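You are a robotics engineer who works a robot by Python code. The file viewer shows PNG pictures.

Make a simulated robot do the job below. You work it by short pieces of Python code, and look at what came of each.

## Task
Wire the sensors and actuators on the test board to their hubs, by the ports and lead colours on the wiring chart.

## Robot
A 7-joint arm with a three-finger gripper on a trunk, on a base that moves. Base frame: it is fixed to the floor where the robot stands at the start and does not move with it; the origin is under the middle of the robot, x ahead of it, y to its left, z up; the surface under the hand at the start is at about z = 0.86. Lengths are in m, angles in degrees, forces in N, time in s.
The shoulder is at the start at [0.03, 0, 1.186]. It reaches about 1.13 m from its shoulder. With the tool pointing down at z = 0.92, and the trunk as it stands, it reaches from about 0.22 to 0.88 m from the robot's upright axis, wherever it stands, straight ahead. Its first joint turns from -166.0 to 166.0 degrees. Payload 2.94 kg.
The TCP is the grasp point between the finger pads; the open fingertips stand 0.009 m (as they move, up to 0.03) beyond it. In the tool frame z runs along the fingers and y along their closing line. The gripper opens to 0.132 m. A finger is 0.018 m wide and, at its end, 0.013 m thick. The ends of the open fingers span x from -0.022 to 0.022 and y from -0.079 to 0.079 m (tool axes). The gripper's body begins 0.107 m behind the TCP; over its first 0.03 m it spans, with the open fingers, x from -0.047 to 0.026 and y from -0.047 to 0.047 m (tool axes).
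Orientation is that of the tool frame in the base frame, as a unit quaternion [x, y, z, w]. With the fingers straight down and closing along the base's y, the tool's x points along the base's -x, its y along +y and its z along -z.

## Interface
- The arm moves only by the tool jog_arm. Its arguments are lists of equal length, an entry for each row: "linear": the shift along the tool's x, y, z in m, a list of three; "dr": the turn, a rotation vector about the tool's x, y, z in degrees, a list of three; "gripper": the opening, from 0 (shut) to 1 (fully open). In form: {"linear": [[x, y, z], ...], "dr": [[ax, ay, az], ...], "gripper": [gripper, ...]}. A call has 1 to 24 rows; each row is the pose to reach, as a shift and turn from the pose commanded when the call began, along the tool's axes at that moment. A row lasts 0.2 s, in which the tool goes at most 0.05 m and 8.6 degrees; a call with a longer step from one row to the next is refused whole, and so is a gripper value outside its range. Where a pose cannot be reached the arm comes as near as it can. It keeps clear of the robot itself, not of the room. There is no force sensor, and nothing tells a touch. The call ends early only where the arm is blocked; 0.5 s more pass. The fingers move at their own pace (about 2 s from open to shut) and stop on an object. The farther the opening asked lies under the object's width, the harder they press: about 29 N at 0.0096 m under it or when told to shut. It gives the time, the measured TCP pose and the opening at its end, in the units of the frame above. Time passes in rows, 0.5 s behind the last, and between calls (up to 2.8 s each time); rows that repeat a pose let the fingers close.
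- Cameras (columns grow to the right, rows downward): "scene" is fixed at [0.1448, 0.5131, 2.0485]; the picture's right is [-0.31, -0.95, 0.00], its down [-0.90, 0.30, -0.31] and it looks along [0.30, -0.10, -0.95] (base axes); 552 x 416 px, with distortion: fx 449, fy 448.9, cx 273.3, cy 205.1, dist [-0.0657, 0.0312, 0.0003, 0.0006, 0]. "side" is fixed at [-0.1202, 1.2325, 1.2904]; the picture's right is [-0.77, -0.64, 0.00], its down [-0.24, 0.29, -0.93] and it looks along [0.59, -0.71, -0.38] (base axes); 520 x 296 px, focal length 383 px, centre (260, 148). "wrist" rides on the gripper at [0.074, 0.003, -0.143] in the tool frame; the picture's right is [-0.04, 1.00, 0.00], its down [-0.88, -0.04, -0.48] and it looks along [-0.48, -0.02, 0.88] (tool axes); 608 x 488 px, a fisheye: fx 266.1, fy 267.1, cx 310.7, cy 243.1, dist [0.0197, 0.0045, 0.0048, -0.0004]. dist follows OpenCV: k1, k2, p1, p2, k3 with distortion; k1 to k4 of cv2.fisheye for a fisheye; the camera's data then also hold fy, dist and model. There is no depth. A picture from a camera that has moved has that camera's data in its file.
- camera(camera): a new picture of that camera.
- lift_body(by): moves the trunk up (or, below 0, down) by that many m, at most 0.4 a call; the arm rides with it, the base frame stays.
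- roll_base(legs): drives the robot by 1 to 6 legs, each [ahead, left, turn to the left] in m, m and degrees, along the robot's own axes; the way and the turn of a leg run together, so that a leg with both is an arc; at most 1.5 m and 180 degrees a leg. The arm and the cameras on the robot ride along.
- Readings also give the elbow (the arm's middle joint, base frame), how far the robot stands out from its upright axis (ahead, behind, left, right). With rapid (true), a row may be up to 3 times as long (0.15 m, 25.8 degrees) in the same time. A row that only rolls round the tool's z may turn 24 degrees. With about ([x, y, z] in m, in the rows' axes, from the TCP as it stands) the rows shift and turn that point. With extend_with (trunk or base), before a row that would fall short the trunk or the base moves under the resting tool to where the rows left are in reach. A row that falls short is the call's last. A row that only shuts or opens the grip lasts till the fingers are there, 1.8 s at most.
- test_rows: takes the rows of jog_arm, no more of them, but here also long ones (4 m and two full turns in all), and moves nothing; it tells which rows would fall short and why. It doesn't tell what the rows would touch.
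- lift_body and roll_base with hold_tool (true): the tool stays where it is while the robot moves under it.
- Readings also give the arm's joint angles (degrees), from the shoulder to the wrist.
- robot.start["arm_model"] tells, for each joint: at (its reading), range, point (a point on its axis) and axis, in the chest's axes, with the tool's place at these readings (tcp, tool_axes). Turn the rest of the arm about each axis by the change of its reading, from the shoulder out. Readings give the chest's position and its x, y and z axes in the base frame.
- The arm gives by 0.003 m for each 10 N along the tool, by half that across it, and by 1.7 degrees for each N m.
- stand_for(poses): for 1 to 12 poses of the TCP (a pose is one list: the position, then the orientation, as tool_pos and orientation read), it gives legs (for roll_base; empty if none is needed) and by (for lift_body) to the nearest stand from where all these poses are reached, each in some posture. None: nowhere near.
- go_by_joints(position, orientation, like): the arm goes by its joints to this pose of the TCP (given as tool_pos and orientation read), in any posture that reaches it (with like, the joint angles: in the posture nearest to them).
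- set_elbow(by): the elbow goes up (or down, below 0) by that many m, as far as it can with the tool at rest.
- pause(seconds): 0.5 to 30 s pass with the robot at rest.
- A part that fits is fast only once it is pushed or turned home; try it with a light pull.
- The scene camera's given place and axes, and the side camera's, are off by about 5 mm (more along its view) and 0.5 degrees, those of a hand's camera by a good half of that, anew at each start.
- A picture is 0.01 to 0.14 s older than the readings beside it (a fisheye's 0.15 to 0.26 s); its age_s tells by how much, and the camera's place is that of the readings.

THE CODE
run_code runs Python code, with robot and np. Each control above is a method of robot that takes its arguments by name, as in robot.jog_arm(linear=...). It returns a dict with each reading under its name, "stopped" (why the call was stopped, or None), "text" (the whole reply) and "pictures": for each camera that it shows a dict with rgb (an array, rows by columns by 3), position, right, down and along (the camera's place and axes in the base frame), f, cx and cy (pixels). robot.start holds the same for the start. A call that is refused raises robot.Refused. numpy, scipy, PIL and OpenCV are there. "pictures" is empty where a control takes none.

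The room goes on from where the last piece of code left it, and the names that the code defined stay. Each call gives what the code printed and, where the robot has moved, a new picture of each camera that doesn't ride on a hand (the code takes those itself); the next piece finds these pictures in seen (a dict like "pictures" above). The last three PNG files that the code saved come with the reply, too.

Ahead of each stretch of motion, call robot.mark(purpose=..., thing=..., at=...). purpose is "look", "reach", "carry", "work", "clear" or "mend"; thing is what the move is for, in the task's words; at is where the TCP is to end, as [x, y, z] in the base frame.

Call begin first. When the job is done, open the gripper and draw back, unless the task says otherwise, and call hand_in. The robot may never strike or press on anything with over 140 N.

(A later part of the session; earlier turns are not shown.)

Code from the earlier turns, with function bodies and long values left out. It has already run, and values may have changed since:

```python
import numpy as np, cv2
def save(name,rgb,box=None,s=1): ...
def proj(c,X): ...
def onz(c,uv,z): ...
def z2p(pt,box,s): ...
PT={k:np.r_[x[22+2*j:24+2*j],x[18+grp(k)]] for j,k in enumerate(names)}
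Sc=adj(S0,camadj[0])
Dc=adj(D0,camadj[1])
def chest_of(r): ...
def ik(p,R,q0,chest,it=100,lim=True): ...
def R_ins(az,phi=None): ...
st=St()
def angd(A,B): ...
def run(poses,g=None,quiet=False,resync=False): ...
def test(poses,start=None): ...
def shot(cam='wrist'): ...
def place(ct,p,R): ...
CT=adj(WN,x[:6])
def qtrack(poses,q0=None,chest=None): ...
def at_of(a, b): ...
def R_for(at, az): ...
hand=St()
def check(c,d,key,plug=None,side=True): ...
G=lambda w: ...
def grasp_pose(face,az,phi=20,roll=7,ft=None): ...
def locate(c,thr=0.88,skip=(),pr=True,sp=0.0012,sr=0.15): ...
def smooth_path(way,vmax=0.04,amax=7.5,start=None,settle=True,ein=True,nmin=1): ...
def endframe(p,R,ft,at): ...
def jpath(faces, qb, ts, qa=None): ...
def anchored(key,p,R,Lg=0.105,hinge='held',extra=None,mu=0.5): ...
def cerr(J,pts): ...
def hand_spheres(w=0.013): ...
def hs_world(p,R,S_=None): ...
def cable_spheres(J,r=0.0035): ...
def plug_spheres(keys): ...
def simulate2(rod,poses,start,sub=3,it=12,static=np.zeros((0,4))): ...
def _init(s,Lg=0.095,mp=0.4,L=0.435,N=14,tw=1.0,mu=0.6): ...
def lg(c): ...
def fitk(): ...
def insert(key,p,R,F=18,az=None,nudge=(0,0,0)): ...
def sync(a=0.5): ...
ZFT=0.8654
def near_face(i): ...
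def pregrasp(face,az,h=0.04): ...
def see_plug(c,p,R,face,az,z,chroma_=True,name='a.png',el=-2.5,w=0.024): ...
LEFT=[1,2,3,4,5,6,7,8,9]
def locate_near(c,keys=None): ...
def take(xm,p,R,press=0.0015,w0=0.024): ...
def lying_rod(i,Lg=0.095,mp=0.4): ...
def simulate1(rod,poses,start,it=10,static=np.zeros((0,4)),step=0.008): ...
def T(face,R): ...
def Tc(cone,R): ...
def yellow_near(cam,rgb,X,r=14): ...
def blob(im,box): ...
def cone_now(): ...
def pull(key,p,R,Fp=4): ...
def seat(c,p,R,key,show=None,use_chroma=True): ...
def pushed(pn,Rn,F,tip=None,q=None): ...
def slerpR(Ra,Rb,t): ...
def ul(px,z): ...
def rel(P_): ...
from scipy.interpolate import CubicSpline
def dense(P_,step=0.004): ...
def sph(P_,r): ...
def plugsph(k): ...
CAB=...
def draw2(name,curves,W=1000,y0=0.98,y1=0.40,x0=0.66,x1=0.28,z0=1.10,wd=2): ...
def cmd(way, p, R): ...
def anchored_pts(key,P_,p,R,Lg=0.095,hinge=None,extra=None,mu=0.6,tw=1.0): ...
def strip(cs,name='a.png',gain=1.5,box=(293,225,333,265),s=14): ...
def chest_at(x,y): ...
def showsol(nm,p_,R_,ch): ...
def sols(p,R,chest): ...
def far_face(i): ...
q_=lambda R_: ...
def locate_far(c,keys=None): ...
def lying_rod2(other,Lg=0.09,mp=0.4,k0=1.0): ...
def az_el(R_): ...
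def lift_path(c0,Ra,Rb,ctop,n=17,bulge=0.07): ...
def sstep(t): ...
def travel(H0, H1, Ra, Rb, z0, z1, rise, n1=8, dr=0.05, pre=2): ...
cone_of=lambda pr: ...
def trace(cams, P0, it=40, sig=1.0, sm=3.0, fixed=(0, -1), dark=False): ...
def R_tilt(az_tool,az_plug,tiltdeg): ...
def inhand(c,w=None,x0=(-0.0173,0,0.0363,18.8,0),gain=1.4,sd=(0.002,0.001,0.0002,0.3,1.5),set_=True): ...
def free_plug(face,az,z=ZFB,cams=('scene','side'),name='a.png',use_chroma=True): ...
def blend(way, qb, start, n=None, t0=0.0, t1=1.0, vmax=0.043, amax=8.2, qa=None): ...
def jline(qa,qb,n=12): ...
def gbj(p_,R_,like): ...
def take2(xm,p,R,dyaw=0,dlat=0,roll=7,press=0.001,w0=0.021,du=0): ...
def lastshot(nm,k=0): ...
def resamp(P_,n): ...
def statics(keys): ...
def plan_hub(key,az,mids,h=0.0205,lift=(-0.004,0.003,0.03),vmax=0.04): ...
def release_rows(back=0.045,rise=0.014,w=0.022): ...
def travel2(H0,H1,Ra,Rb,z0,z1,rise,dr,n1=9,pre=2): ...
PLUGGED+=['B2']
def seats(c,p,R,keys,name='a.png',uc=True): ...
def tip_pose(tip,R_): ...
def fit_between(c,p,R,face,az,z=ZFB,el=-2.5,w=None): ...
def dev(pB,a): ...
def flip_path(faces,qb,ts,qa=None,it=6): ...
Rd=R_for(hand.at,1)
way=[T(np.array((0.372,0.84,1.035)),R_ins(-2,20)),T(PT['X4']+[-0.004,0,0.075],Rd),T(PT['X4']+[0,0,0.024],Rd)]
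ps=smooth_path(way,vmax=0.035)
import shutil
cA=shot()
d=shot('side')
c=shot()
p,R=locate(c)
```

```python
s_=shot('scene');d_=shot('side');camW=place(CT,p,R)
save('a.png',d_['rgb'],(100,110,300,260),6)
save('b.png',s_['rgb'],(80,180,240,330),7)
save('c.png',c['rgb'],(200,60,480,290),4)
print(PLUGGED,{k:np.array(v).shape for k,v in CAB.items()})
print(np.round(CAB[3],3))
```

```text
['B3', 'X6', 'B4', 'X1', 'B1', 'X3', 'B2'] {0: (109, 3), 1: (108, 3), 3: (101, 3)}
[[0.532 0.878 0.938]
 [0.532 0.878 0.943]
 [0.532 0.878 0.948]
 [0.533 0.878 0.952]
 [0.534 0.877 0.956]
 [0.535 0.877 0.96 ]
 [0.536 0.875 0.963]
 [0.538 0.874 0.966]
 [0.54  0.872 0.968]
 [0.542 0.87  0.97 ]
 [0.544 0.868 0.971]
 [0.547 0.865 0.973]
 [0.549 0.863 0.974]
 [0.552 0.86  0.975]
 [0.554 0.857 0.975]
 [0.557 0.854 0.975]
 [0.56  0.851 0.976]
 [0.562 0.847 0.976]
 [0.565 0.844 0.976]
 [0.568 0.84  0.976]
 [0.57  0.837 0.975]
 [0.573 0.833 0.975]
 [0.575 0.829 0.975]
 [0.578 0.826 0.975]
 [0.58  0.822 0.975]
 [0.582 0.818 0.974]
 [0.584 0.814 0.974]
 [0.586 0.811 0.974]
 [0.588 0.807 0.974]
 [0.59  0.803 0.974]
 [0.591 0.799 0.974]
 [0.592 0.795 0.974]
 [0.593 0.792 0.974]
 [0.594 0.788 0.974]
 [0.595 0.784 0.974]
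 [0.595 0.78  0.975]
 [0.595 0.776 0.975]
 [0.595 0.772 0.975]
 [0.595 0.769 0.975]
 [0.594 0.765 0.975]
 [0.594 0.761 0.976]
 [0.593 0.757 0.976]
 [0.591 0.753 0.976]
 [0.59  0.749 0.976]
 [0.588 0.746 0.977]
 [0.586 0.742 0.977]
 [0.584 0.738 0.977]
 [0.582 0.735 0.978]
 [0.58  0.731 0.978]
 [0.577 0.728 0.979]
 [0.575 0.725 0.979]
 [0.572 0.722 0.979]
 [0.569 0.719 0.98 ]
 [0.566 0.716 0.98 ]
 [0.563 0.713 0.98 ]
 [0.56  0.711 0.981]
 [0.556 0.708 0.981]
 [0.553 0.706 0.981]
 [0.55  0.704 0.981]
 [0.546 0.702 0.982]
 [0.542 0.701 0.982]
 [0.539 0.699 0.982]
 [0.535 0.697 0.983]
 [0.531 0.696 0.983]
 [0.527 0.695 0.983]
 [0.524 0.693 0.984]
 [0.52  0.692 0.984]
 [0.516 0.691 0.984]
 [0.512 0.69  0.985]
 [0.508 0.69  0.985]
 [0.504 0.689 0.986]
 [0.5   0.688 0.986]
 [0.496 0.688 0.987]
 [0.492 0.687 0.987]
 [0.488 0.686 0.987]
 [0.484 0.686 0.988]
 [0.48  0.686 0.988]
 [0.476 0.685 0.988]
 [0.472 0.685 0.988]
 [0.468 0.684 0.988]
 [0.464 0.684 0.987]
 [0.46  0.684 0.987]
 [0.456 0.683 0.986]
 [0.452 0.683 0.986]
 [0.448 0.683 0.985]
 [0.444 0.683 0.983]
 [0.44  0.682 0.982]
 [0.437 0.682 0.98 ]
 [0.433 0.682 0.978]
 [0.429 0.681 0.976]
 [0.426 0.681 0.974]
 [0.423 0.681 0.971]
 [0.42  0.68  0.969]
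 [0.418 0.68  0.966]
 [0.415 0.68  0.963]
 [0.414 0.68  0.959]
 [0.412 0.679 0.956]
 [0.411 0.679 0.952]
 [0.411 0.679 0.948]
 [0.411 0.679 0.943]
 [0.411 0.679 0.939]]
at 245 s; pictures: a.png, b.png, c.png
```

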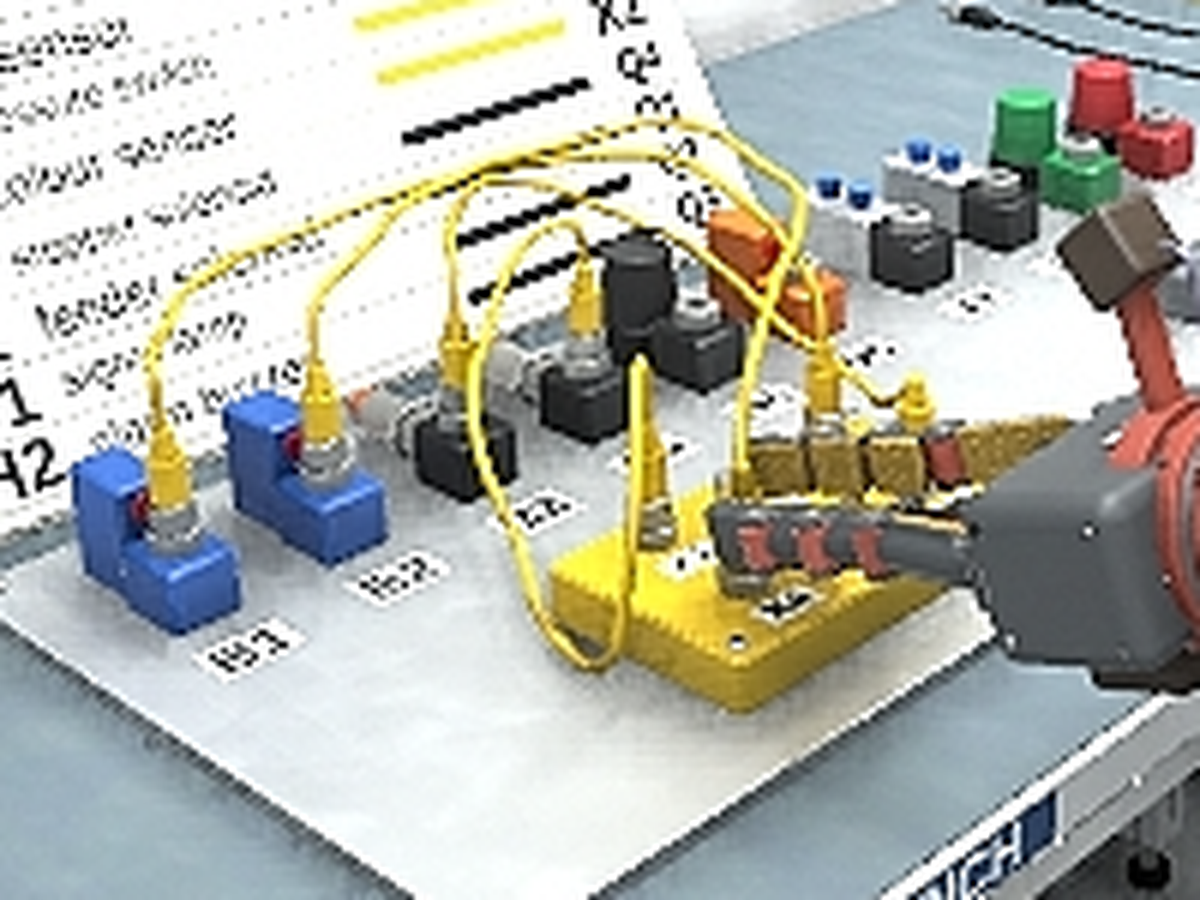

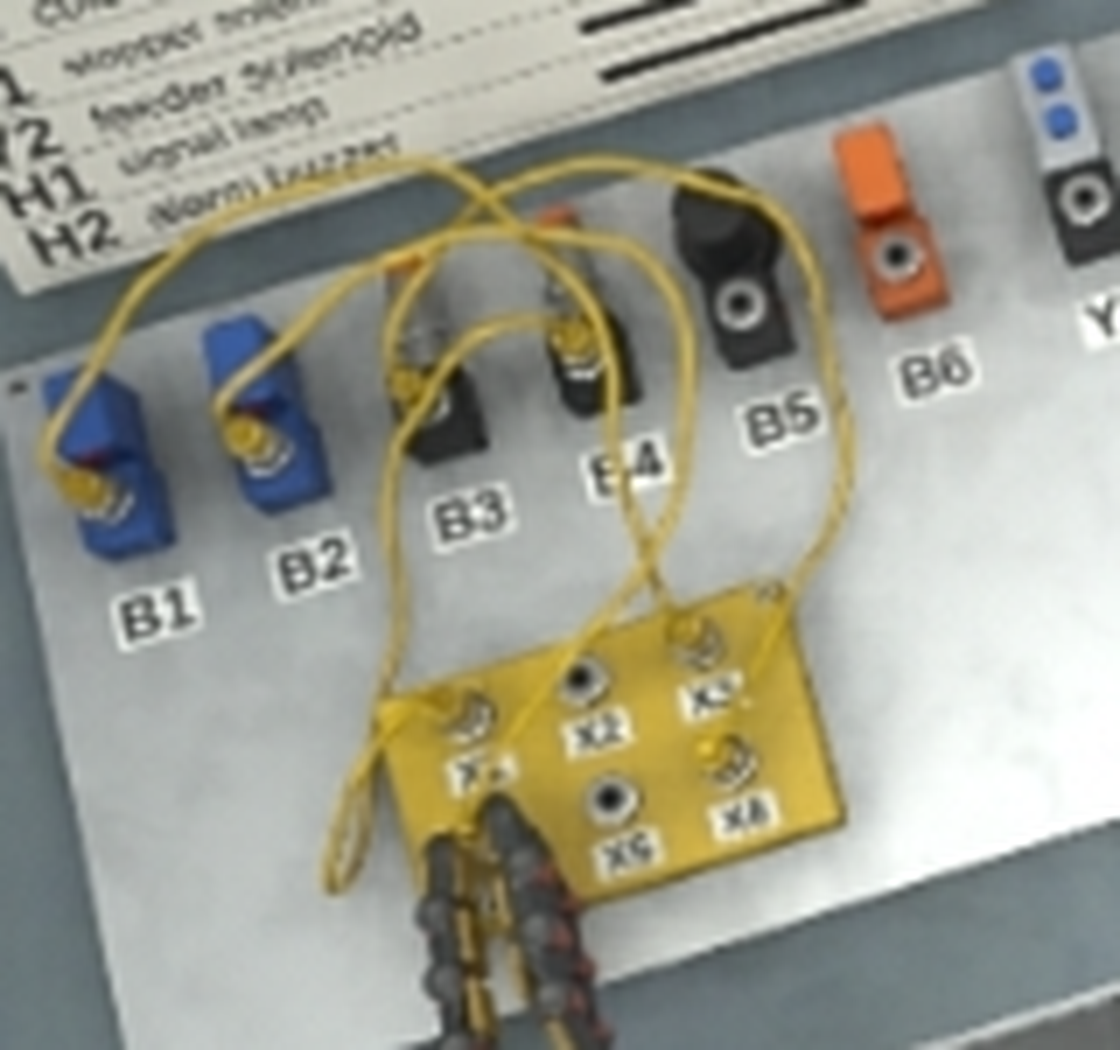

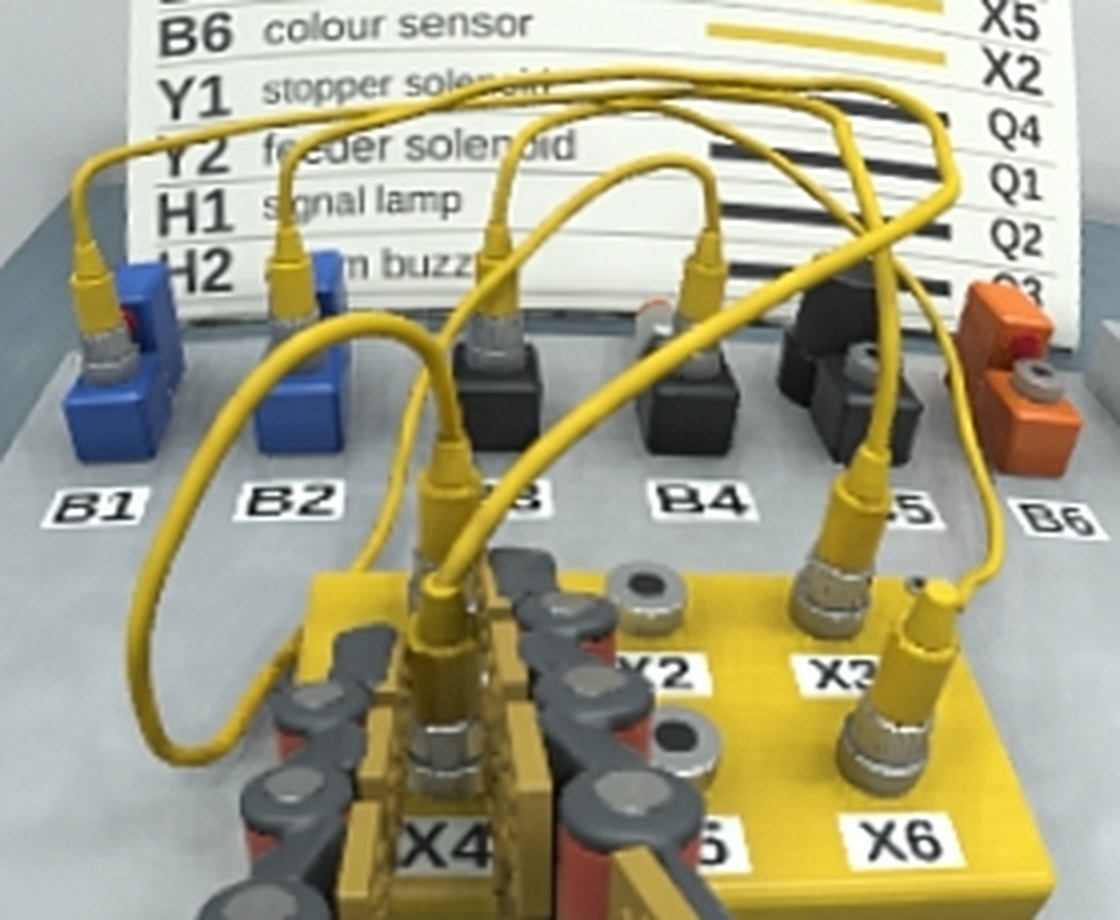

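```python
def pz(pts,box,s): return np.array([z2p(np.array(x,float),box,s) for x in pts])
us=pz([(470,820),(520,730),(580,655),(650,570),(685,480),(692,370),(675,290),(610,240),(500,230),(400,255),(300,320),(225,405)],(80,180,240,330),7)
uw=pz([(445,590),(490,510),(560,440),(680,355),(800,280),(880,235),(950,190),(940,135),(880,90),(760,82),(620,72),(500,85),(390,115),(310,140),(285,180),(288,228)],(200,60,480,290),4)
def polyd(u,Pl):
    a,b=Pl[:-1],Pl[1:];t=np.clip(((u-a)*(b-a)).sum(1)/((b-a)**2).sum(1),0,1);return np.linalg.norm(a+t[:,None]*(b-a)-u,axis=1).min()
ud=pz([(742,470),(745,400),(770,310),(800,215),(770,165),(700,125),(640,125),(560,148),(470,180),(400,210),(330,280),(315,350)],(100,110,300,260),6)
P5=[]
for u in us:
    zs=np.arange(0.935,1.03,0.001);X=np.array([np.ravel(onz(Sc,u,z)) for z in zs])
    e=np.array([polyd(a,uw)**2+polyd(b,ud)**2 for a,b in zip(proj(camW,X),proj(Dc,X))]);k=e.argmin();P5.append(X[k]);print(np.round(X[k],3),round(e[k]**.5,1))
P5=np.array(P5)
```

```text
[0.365 0.765 0.94 ] 0.8
[0.385 0.736 0.961] 0.5
[0.401 0.708 0.974] 0.9
[0.42  0.675 0.986] 2.4
[0.448 0.657 0.982] 2.2
[0.485 0.644 0.983] 0.9
[0.515 0.643 0.985] 1.3
[0.54  0.66  0.984] 0.5
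[0.558 0.698 0.978] 0.8
[0.561 0.735 0.975] 0.7
[0.551 0.776 0.969] 0.1
[0.532 0.811 0.96 ] 0.5
at 245 s; pictures: none, as the robot has not moved
```

```python
CAB[5]=dense(np.vstack([PT['X4']+[0,0,.0375],P5[1:],PT['B2']+[0,0,.0375]])) if False else P5
PLUGGED.append('X4')
ch=chest_of(st.r)
for i in LEFT: print(i,np.round(near_face(i)[0],4),round(near_face(i)[1],1),np.round(far_face(i)[0],4),round(far_face(i)[1],1))
f6,a6=near_face(6);pg,Rg=pregrasp(f6,a6)
print([np.round(q,0) for q in sols(pg,Rg,ch)])
print(robot.start['arm_model'])
save('a.png',s_['rgb'],(360,170,500,270),8)
ftk,atk=hand.ft.copy(),hand.at.copy()
for key in ['B6','B5']:
    for az in [-10,0,8,15,25,35,42]:
        P_=T(PT[key],R_ins(az,19));out=[]
        for q0 in ([-40,35,25,85,40,-50,160],[-20,35,25,85,-40,-50,-160],[-30,35,25,85,130,50,20],[-30,35,25,85,-130,50,-20]):
            q,e=ik(*P_,q0,ch);out.append(str(np.round(q[4:],0))+('' if e<1e-3 else '!'))
        print(key,az,*out)
```

```text
2 [0.2972 0.1371 0.8654] 2.0 [0.8053 0.1381 0.8654] 181.1
4 [0.2961 0.0662 0.8654] -0.4 [0.8063 0.0666 0.8654] 182.0
6 [ 0.2979 -0.0048  0.8654] -2.4 [ 0.8078 -0.0075  0.8654] 179.9
7 [ 0.2963 -0.0414  0.8654] -1.7 [ 0.8073 -0.042   0.8654] 181.5
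8 [ 0.298  -0.0775  0.8654] -0.4 [ 0.8055 -0.0783  0.8654] 181.4
9 [ 0.2745 -0.1196  0.8654] -4.2 [ 0.7835 -0.1366  0.8654] 180.0
[array([ 29.,  28.,  20., 103., -21.,  46., 171.])]
{'at': [-9.38, -5.39, 19.62, 113.65, 0.0, 52.0, 9.38], 'range': [[-164.0, 164.0], [-84.0, 118.0], [-26.0, 95.0], [2.0, 147.0], [-164.0, 164.0], [-115.0, 115.0], [-172.0, 172.0]], 'point': [[0.0269, -0.0014, -0.1768], [0.0264, -0.0016, 0.0012], [0.005, -0.0054, 0.2237], [0.0984, 0.0099, 0.4305], [0.2266, 0.0311, 0.3826], [0.4457, 0.0674, 0.211], [0.4461, 0.0676, 0.141]], 'axis': [[0.003, 0.0014, -1.0], [-0.1629, 0.9866, 0.0009], [-0.1629, 0.9866, 0.0009], [-0.1629, 0.9866, 0.0009], [0.7806, 0.1294, -0.6114], [-0.1629, 0.9866, 0.0009], [0.0051, 0.0017, -1.0]], 'slides': [False, False, False, False, False, False, False], 'tcp': [0.4471, 0.0679, -0.057], 'tool_axes': [[-1.0, 0.0, -0.0051], [0.0, 1.0, 0.0017], [0.0051, 0.0017, -1.0]]}
B6 -10 [ 61. -66. 172.] [  53.  -74. -172.]! [164.  33.  24.]! [-120.   67.   -7.]
B6 0 [ 47. -63. 172.] [  40.  -77. -172.]! [164.  42.  18.]! [-135.   68.   -3.]
B6 8 [ 34. -59. 172.] [  29.  -79. -172.]! [164.  46.  14.]! [-149.   70.   -1.]
B6 15 [ 23. -53. 172.]! [  18.  -82. -172.]! [164.  49.  12.]! [-161.   71.    0.]
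B6 25 [ 11. -52. 172.]! [  -8.  -52. -172.]! [164.  52.   8.]! [-164.   52.   -7.]!
B6 35 [-16. -83. 172.]! [ -21.  -53. -172.]! [164.  71.   0.] [-164.   50.  -10.]!
B6 42 [-26. -81. 172.]! [ -31.  -59. -172.] [152.  70.   1.] [-164.   47.  -13.]!
B5 -10 [ 67. -66. 168.] [  57.  -73. -172.]! [164.  22.  30.]! [-113.   65.  -12.]
B5 0 [ 52. -65. 172.] [  45.  -74. -172.]! [164.  34.  22.]! [-128.   65.   -7.]
B5 8 [ 41. -62. 172.] [  34.  -76. -172.]! [164.  40.  18.]! [-141.   66.   -4.]
B5 15 [ 30. -57. 172.] [  24.  -78. -172.]! [164.  44.  14.]! [-153.   67.   -2.]
B5 25 [ 16. -49. 172.]! [  -2.  -49. -172.]! [164.  47.  11.]! [-164.   50.   -6.]!
B5 35 [  4. -49. 172.]! [ -14.  -49. -172.]! [164.  50.   7.]! [-164.   48.  -10.]!
B5 42 [-17. -79. 172.]! [ -23.  -53. -172.] [160.  68.   1.] [-164.   46.  -12.]!
at 245 s; pictures: a.png
```

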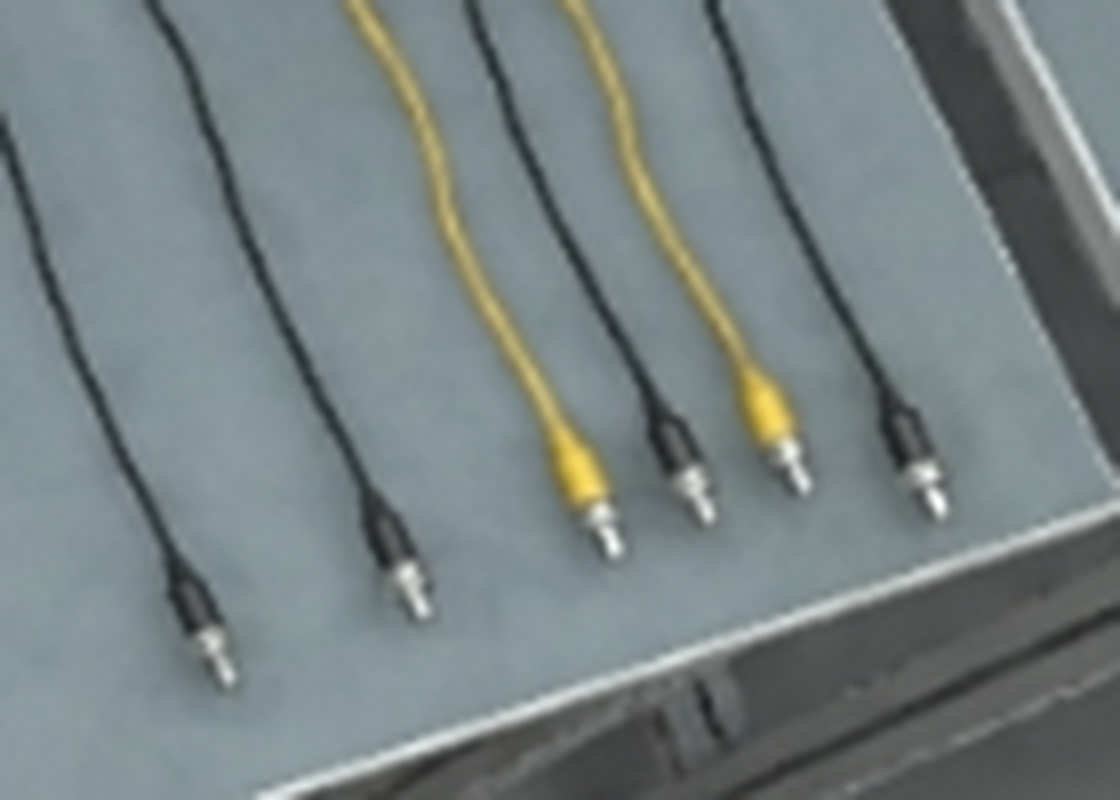

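```python
def curve(pts,n,head=(.5,),tail=(.7,.35,.08)):
    pts=np.array(pts,float);s=np.r_[0,np.cumsum(np.linalg.norm(np.diff(pts,axis=0),axis=1)**.8)];cs=CubicSpline(s,pts,bc_type='natural')
    D=cs(np.linspace(0,s[-1],400));L=np.r_[0,np.cumsum(np.linalg.norm(np.diff(D,axis=0),axis=1))]
    v=np.r_[head,np.ones(n-len(head)-len(tail)),tail];t=np.cumsum(v)/v.sum()
    return np.array([np.interp(t*L[-1],L,D[:,k]) for k in range(3)]).T,t
def steps(ps,start=None):
    a=[(st.pc,st.Rc) if start is None else start]+list(ps)
    return np.round(max(np.linalg.norm(x[0]-y[0]) for x,y in zip(a,a[1:])),4),np.round(max(angd(x[1],y[1]) for x,y in zip(a,a[1:])),2)
pre_,gs,w1=release_rows(0.04,0.014,0.021)
pg,Rg=pregrasp(f6,a6+4);qb,e=ik(pg,Rg,[29,28,20,103,-21,46,168],ch);print(np.round(qb),e)
b1=smooth_path([w1],start=st.neutral,settle=False,vmax=0.03)
qa=qtrack(b1)[-1][:7];print(len(b1),np.round(qa))
fa=w1[0]+w1[1]@hand.ft;fb=pg+Rg@hand.ft
F_,t=curve([fa,(0.315,0.70,0.975),(0.385,0.50,1.03),(0.40,0.25,1.03),(0.33,0.05,0.96),fb],20,head=(.8,))
ts=np.clip(t*1.0,0,1)
ps=flip_path(F_,qb,ts,qa=qa);ps[-1]=(pg,Rg)
allp=pre_+b1+ps;print(len(allp),steps(allp));Q=qtrack(allp);print(np.round(Q,0))
for x in ps: print(np.round(x[0],3),np.round(x[0]-0.2*x[1][:,2],3))
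```

```text
[ 29.  27.  20. 104. -22.  45. 169.] 3.626890467778408e-07
2 [-79.  31.  43.  92.  83. -69. 164.]
24 (np.float64(0.0512), np.float64(9.06))
[[-75.  33.  43.  89.  79. -67. 164.   0.]
 [-75.  33.  43.  89.  79. -68. 164.   0.]
 [-76.  32.  43.  90.  80. -68. 164.   0.]
 [-79.  31.  43.  92.  83. -69. 164.   0.]
 [-78.  21.  44. 101.  79. -64. 164.   0.]
 [-75.  10.  45. 111.  73. -57. 164.   0.]
 [-69.   1.  44. 119.  67. -51. 164.   0.]
 [-61.  -6.  43. 124.  61. -44. 164.   0.]
 [-53. -11.  42. 128.  56. -38. 164.   0.]
 [-44. -14.  41. 130.  50. -31. 164.   0.]
 [-34. -17.  40. 131.  45. -25. 164.   0.]
 [-25. -19.  40. 131.  40. -18. 164.   0.]
 [-16. -21.  39. 131.  35. -12. 163.   0.]
 [ -8. -21.  39. 130.  31.  -5. 161.   0.]
 [ -0. -18.  34. 130.  29.  -0. 158.   0.]
 [  7. -10.  24. 133.  23.   4. 158.   0.]
 [ 13.  -1.  14. 136.  12.   8. 163.   0.]
 [ 18.   4.  12. 133.   3.  14. 167.   0.]
 [ 22.   8.  11. 129.  -5.  21. 169.   0.]
 [ 26.  14.  11. 124. -11.  27. 170.   0.]
 [ 28.  21.  11. 118. -17.  33. 171.   0.]
 [ 28.  26.  12. 114. -22.  38. 172.   0.]
 [ 29.  29.  12. 112. -24.  40. 172.   0.]
 [ 29.  32.  11. 110. -23.  44. 170.   0.]]
[0.292 0.738 0.972] [0.109 0.721 1.049]
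[0.291 0.699 1.005] [0.116 0.67  1.097]
[0.302 0.656 1.029] [0.135 0.621 1.134]
[0.32  0.612 1.045] [0.16  0.576 1.16 ]
[0.34  0.567 1.056] [0.186 0.534 1.179]
[0.36  0.522 1.064] [0.211 0.492 1.194]
[0.377 0.477 1.069] [0.233 0.452 1.207]
[0.389 0.43  1.074] [0.252 0.41  1.218]
[0.397 0.382 1.077] [0.267 0.369 1.227]
[0.401 0.335 1.077] [0.279 0.328 1.235]
[0.401 0.287 1.075] [0.29  0.288 1.241]
[0.397 0.24  1.069] [0.3   0.247 1.245]
[0.389 0.194 1.061] [0.311 0.207 1.244]
[0.38  0.15  1.048] [0.322 0.167 1.239]
[0.368 0.108 1.031] [0.335 0.128 1.227]
[0.355 0.068 1.009] [0.349 0.091 1.207]
[0.342 0.034 0.978] [0.366 0.059 1.175]
[0.332 0.013 0.952] [0.378 0.041 1.145]
[0.328 0.004 0.939] [0.384 0.033 1.128]
[0.328 0.001 0.934] [0.396 0.025 1.121]
at 245 s; pictures: none, as the robot has not moved
```

```python
pre_,gs,w1=release_rows(0.045,0.016,0.021)
b1=smooth_path([w1],start=st.neutral,vmax=0.03)
robot.mark(purpose='clear',thing='plug in X4',at=w1[0].tolist())
r=run(pre_+b1,g=gs+[G(0.021)]*len(b1))
c=shot();p,R=locate(c);seats(c,p,R,['X4','X1','X3','X6'])
pg,Rg=pregrasp(f6,a6+6);ch=chest_of(st.r);qb,e=ik(pg,Rg,[29,28,20,103,-21,46,168],ch);print(np.round(qb),e)
fa=st.pc+st.Rc@hand.ft;fb=pg+Rg@hand.ft
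F_,t=curve([fa,(0.32,0.69,0.975),(0.385,0.50,1.02),(0.40,0.25,1.02),(0.33,0.05,0.955),fb],24,head=(.45,.85))
ps=flip_path(F_,qb,t);ps[-1]=(pg,Rg)
print(steps(ps));print(np.round(qtrack(ps),0));print(test(ps))
```

```text
t 247.1 p [0.293  0.7645 0.9436] err mm [-0.  -1.6 -0.6] deg [-0.1   0.17  0.04] w 0.0204 q [-80.3, 29.9, 43.4, 92.2, 84.2, -69.2, 163.6] chest z 1.2026
  locate ['B6', 'Q1', 'Q2', 'Q3', 'Q4', 'X2', 'Y1', 'Y2'] d mm [-0.4  1.1 -0.3] deg [ 0.03 -0.03 -0.15] max res px 0.21 | true-cmd [-1.6 -0.3 -1.1] [-0.15  0.17 -0.11]
X4 gap mm 0.04 rms 32.2
X1 gap mm -0.04 rms 29.0
X3 gap mm -0.22 rms 35.1
X6 gap mm -0.47 rms 26.4
[ 28.  27.  20. 105. -23.  45. 168.] 7.190458653499543e-07
(np.float64(0.0422), np.float64(7.71))
[[-79.  26.  44.  96.  82. -67. 164.   0.]
 [-77.  18.  45. 103.  78. -62. 164.   0.]
 [-74.  10.  45. 111.  73. -57. 164.   0.]
 [-69.   2.  44. 117.  68. -51. 164.   0.]
 [-63.  -3.  44. 122.  63. -46. 164.   0.]
 [-56.  -8.  43. 126.  58. -41. 164.   0.]
 [-48. -11.  42. 128.  54. -35. 164.   0.]
 [-41. -14.  42. 129.  49. -30. 164.   0.]
 [-33. -16.  41. 130.  44. -24. 164.   0.]
 [-25. -18.  41. 130.  40. -19. 163.   0.]
 [-18. -19.  40. 130.  36. -13. 163.   0.]
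 [-11. -20.  40. 129.  33.  -8. 161.   0.]
 [ -4. -19.  38. 128.  30.  -3. 159.   0.]
 [  2. -14.  33. 130.  28.   1. 156.   0.]
 [  7.  -7.  23. 133.  22.   4. 157.   0.]
 [ 12.   0.  14. 135.  12.   8. 162.   0.]
 [ 17.   4.  12. 133.   4.  13. 166.   0.]
 [ 20.   8.  11. 130.  -3.  18. 168.   0.]
 [ 23.  12.  11. 127.  -9.  23. 169.   0.]
 [ 26.  17.  11. 122. -14.  29. 170.   0.]
 [ 27.  23.  11. 118. -19.  34. 171.   0.]
 [ 28.  27.  11. 114. -23.  38. 171.   0.]
 [ 28.  29.  11. 113. -25.  40. 171.   0.]
 [ 28.  32.  11. 110. -23.  44. 169.   0.]]
every row is in reach
at 247 s; pictures: scene, side, a.png
```

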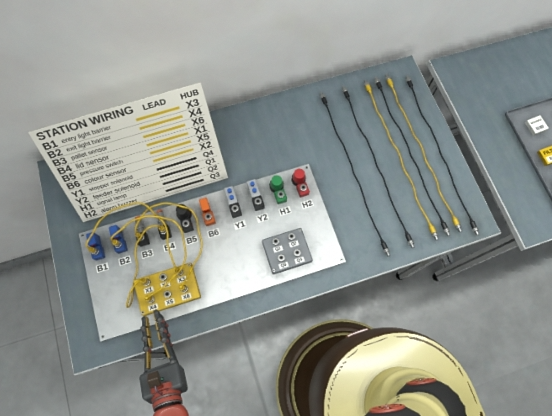

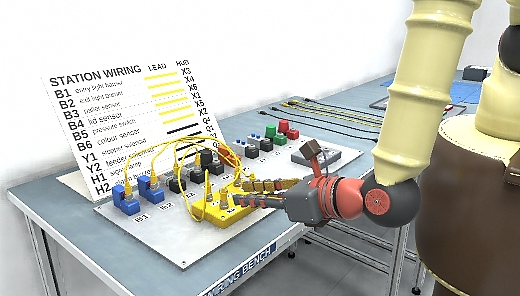

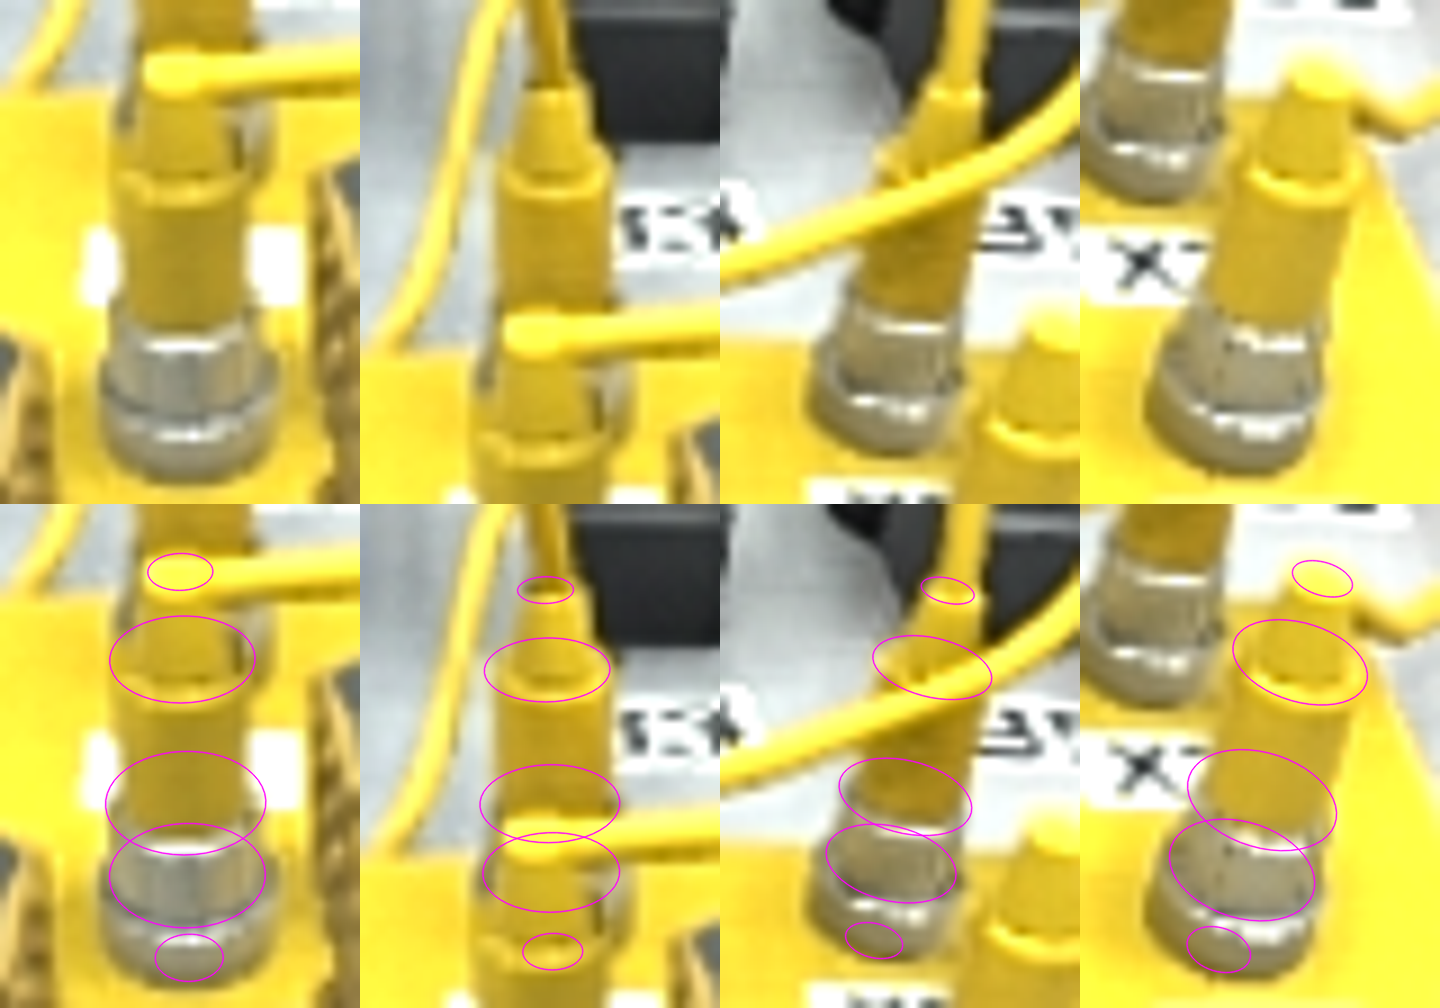

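```python
s_=shot('scene');d_=shot('side');camW=place(CT,p,R);cW=c
save('a.png',d_['rgb'],(100,110,300,260),6)
save('b.png',s_['rgb'],(80,180,240,330),7)
save('c.png',c['rgb'],(200,60,480,290),4)
```

```text
at 247 s; pictures: a.png, b.png, c.png
```

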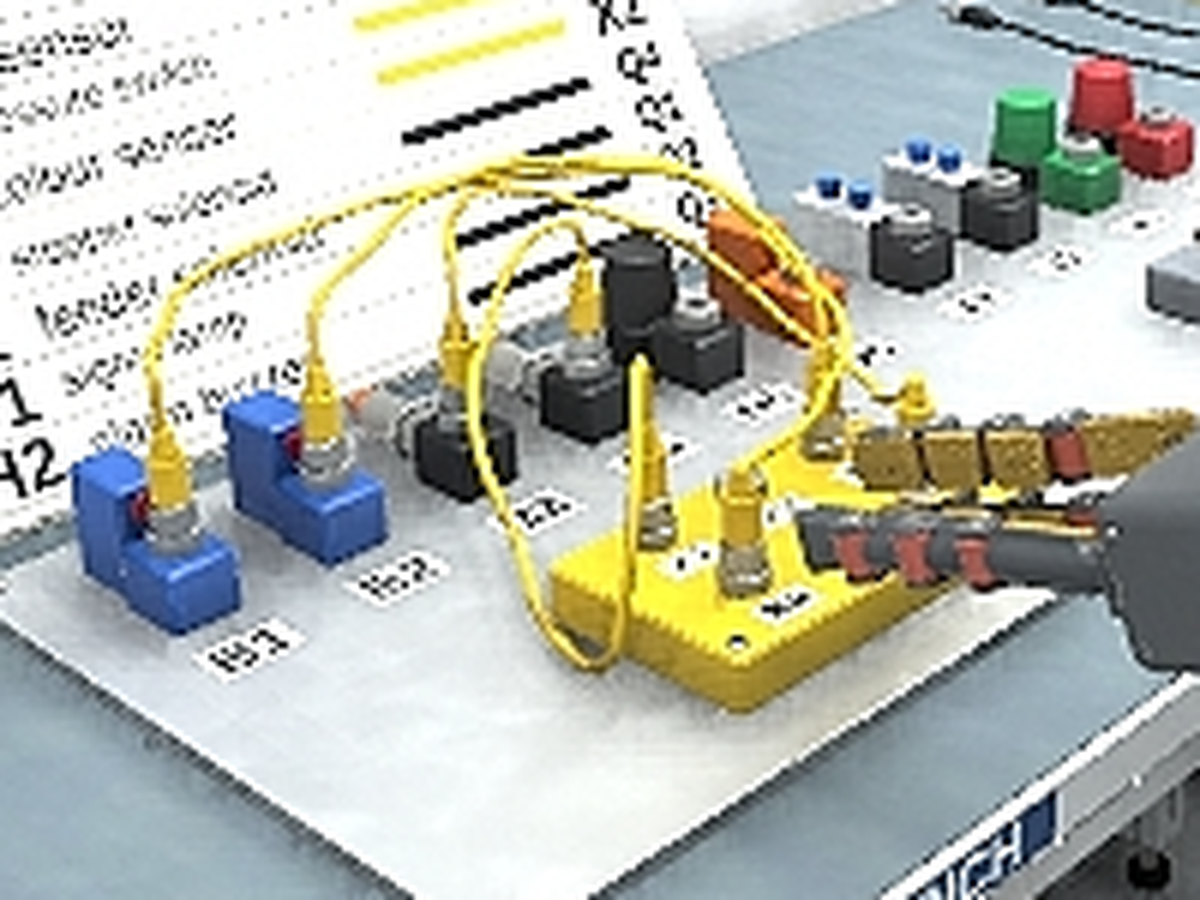

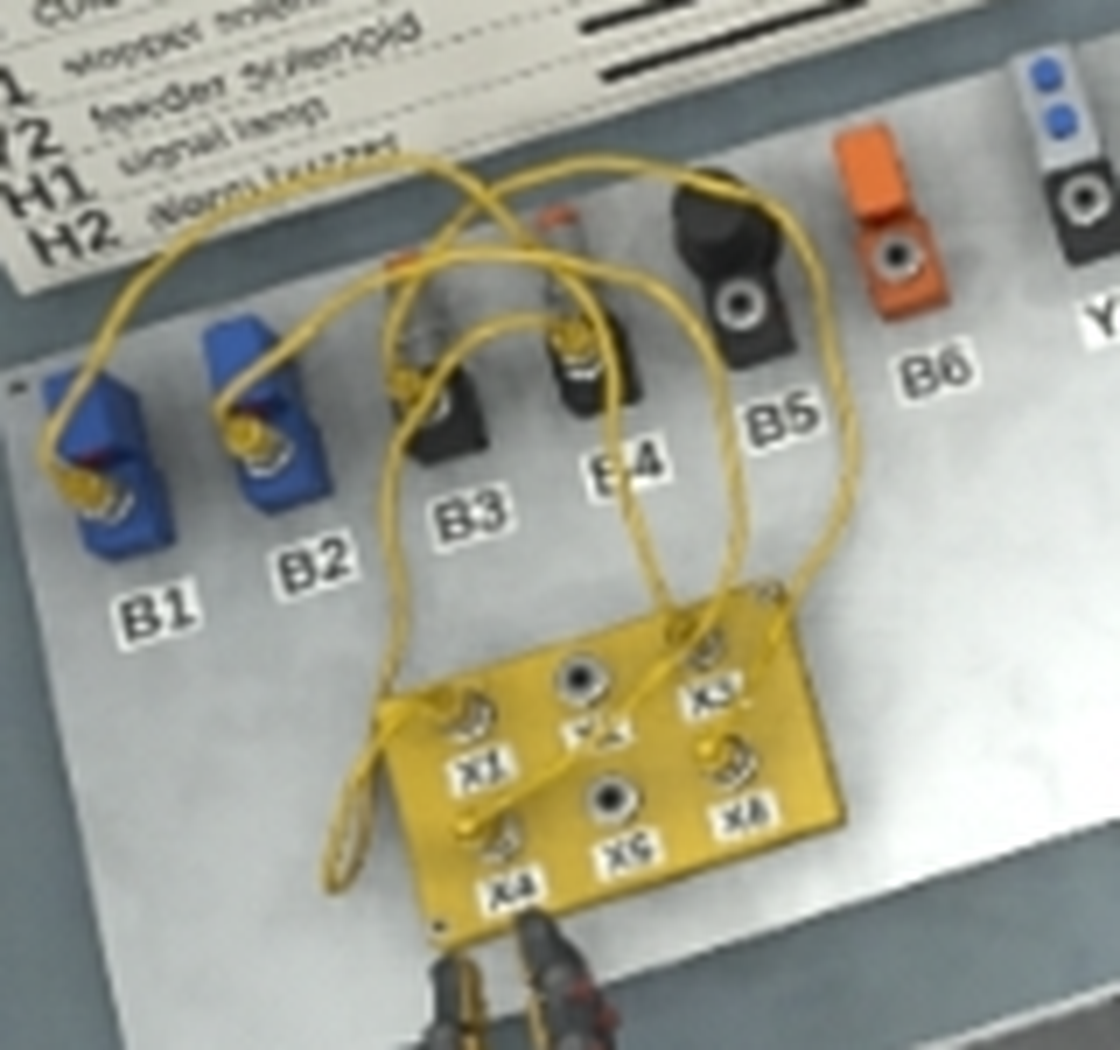

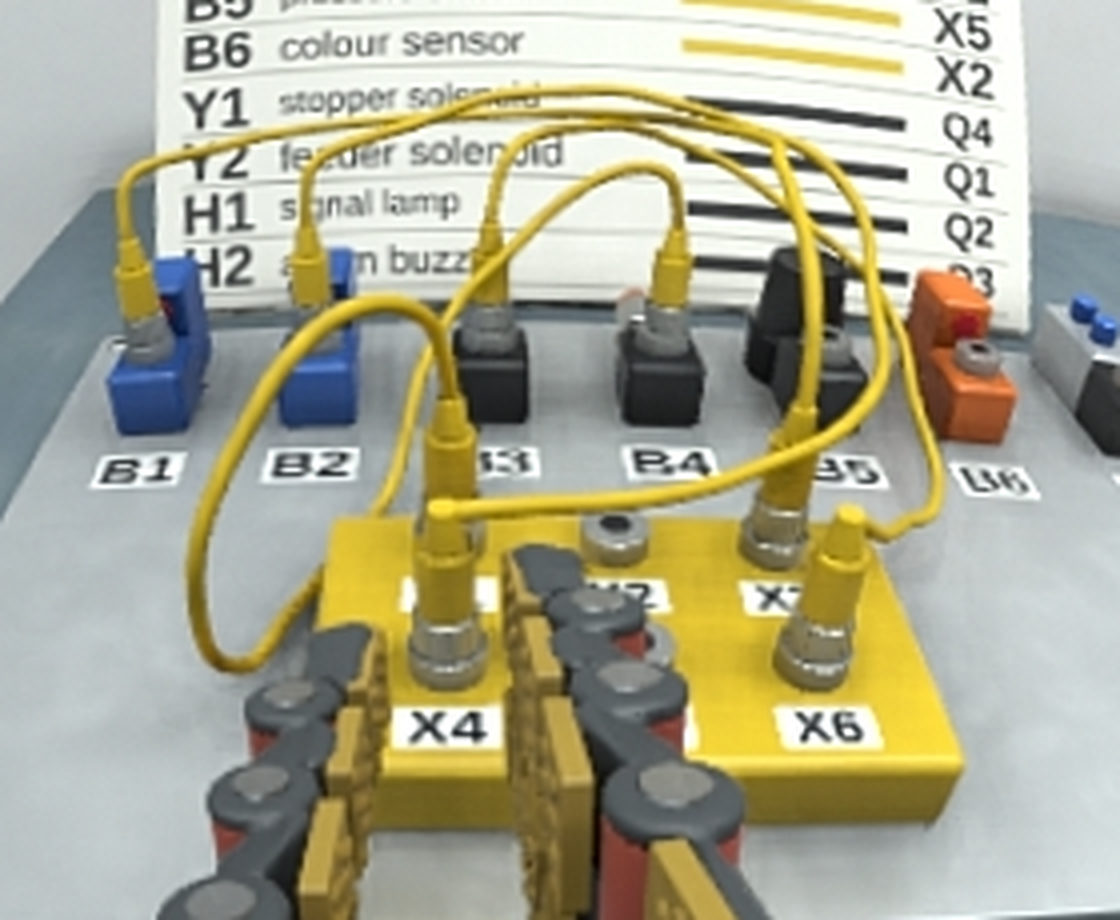

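```python
def tri_line(us,uw,ud,camW,z0=0.87,z1=1.05):
    out=[]
    for u in us:
        zs=np.arange(z0,z1,0.001);X=np.array([np.ravel(onz(Sc,u,z)) for z in zs]);e=np.zeros(len(zs))
        if uw is not None:e+=np.array([polyd(a,uw)**2 for a in proj(camW,X)])
        if ud is not None:e+=np.array([polyd(a,ud)**2 for a in proj(Dc,X)])
        k=e.argmin();out.append(X[k]);print(np.round(X[k],3),round(e[k]**.5,1))
    return np.array(out)
us=pz([(470,822),(540,785),(610,730),(680,660),(725,590),(742,510),(728,400),(700,330),(640,283),(560,260),(470,257),(380,280),(300,330),(225,405)],(80,180,240,330),7)
uw=pz([(442,510),(520,510),(620,503),(720,480),(800,450),(860,410),(882,350),(870,250),(835,175),(770,133),(680,105),(600,90),(500,95),(400,128),(325,155),(305,190),(305,230)],(200,60,480,290),4)
ud=pz([(742,470),(790,435),(830,395),(848,340),(820,280),(770,225),(710,180),(640,160),(560,160),(470,180),(400,215),(330,280),(315,350)],(100,110,300,260),6)
CAB[5]=tri_line(us,uw,ud,camW,z0=0.9)
robot.mark(purpose='reach',thing='yellow lead for B6',at=grasp_pose(f6,a6)[0].tolist())
r=run(ps,g=G(0.021))
c=shot();p,R=locate_near(c);xm=see_plug(c,p,R,f6,a6,ZFT,w=0.021);save('c.png',c['rgb'],None,1.5)
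```

```text
[0.365 0.766 0.935] 0.4
[0.371 0.74  0.932] 0.9
[0.382 0.712 0.93 ] 0.6
[0.399 0.681 0.931] 0.6
[0.419 0.66  0.931] 0.9
[0.443 0.646 0.937] 1.5
[0.481 0.639 0.949] 2.0
[0.506 0.641 0.96 ] 1.6
[0.526 0.656 0.971] 0.8
[0.541 0.68  0.976] 0.6
[0.551 0.71  0.979] 0.4
[0.554 0.743 0.977] 0.5
[0.547 0.777 0.97 ] 0.3
[0.532 0.811 0.958] 0.6
t 253.0 p [0.3286 0.0001 0.9369] err mm [ 0.9 -1.6  2.7] deg [-0.05 -0.27  0.03] w 0.0204 q [27.9, 34.8, 0.5, 117.4, -23.5, 43.1, 169.3] chest z 1.1956
  near: n 4 d mm [ 0.4 -1.2 -0.3] [-0.03 -0.    0.07] res [ 0.4 -0.2  0.2  1.  -0.7 -0.8  0.7 -0.1] true-cmd [ 3.4 -1.8  2.2]
plug [ 0.2977 -0.006   0.8654  0.7602 -2.4998] rms 7.1 moved [-0.2 -1.1 -0. ]
at 253 s; pictures: scene, side, a.png, c.png
```

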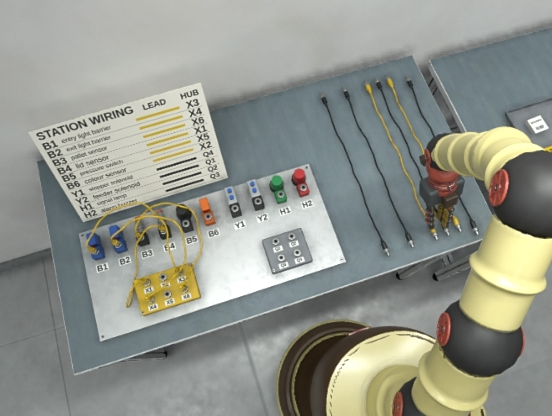

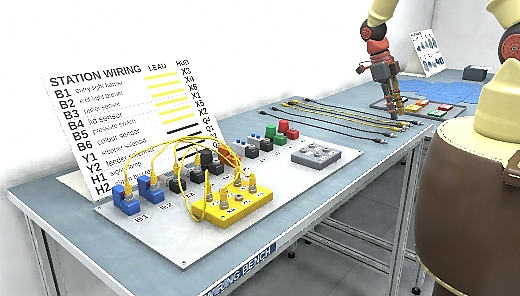

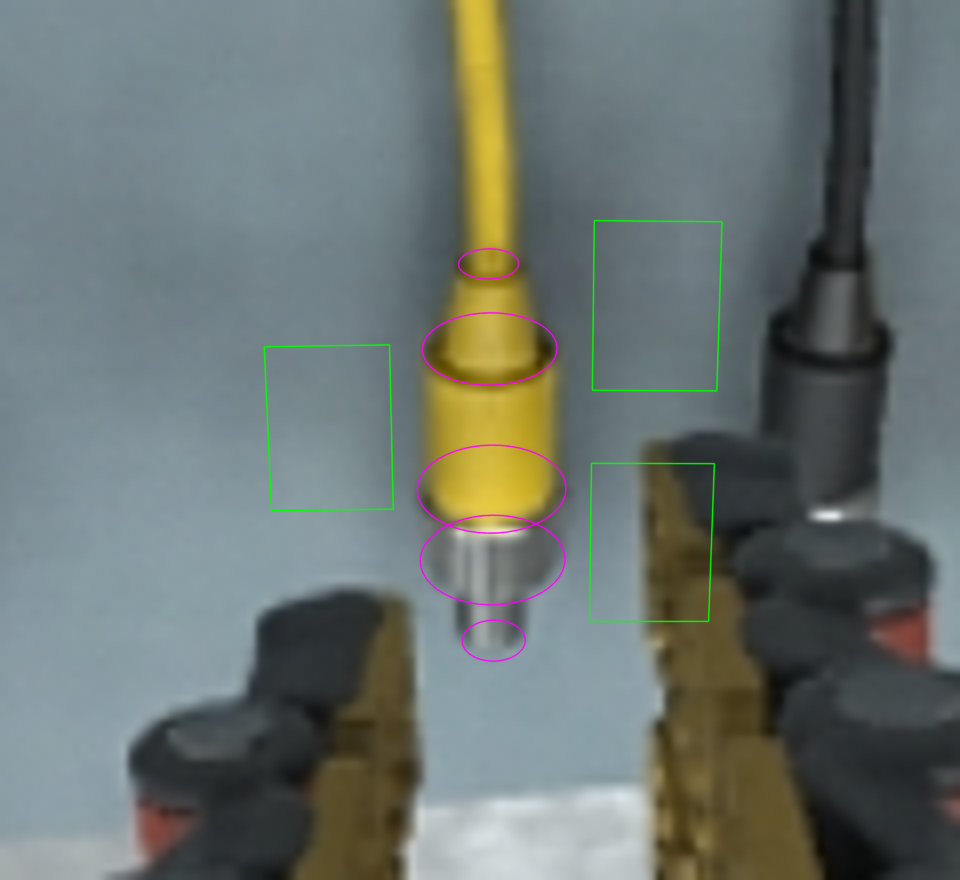

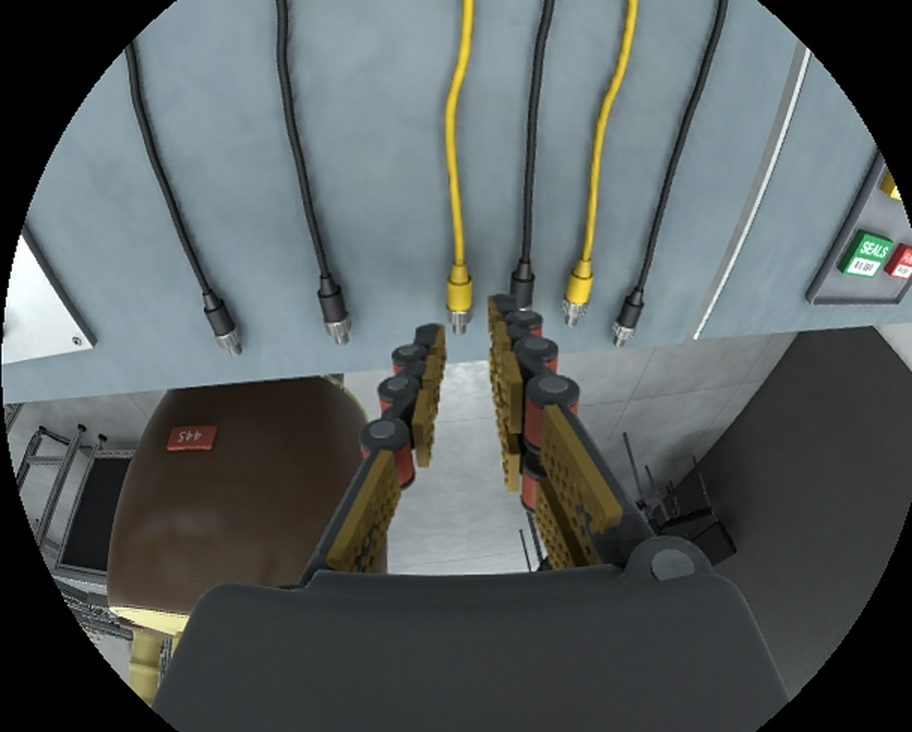

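```python
print(np.round(qtrack([grasp_pose(xm[:3],xm[3]+2)]),0))
c=take2(xm,p,R,dyaw=2,dlat=0.0008,w0=0.021)
```

```text
[[ 28.  33.  14. 109. -25.  41. 172.   0.]]
t 255.1 p [ 0.324  -0.0014  0.8924] err mm [ 1.3 -2.2  2.1] deg [-0.27 -0.02  0.1 ] w 0.0127 q [28.1, 38.6, 3.0, 116.0, -26.3, 39.3, 173.1] chest z 1.1956
tilt [-0.2 -0.2]
in hand [-0.0174  0.0001  0.0364 19.7642 -0.8093] 15.5
at 255 s; pictures: scene, side, a.png
```

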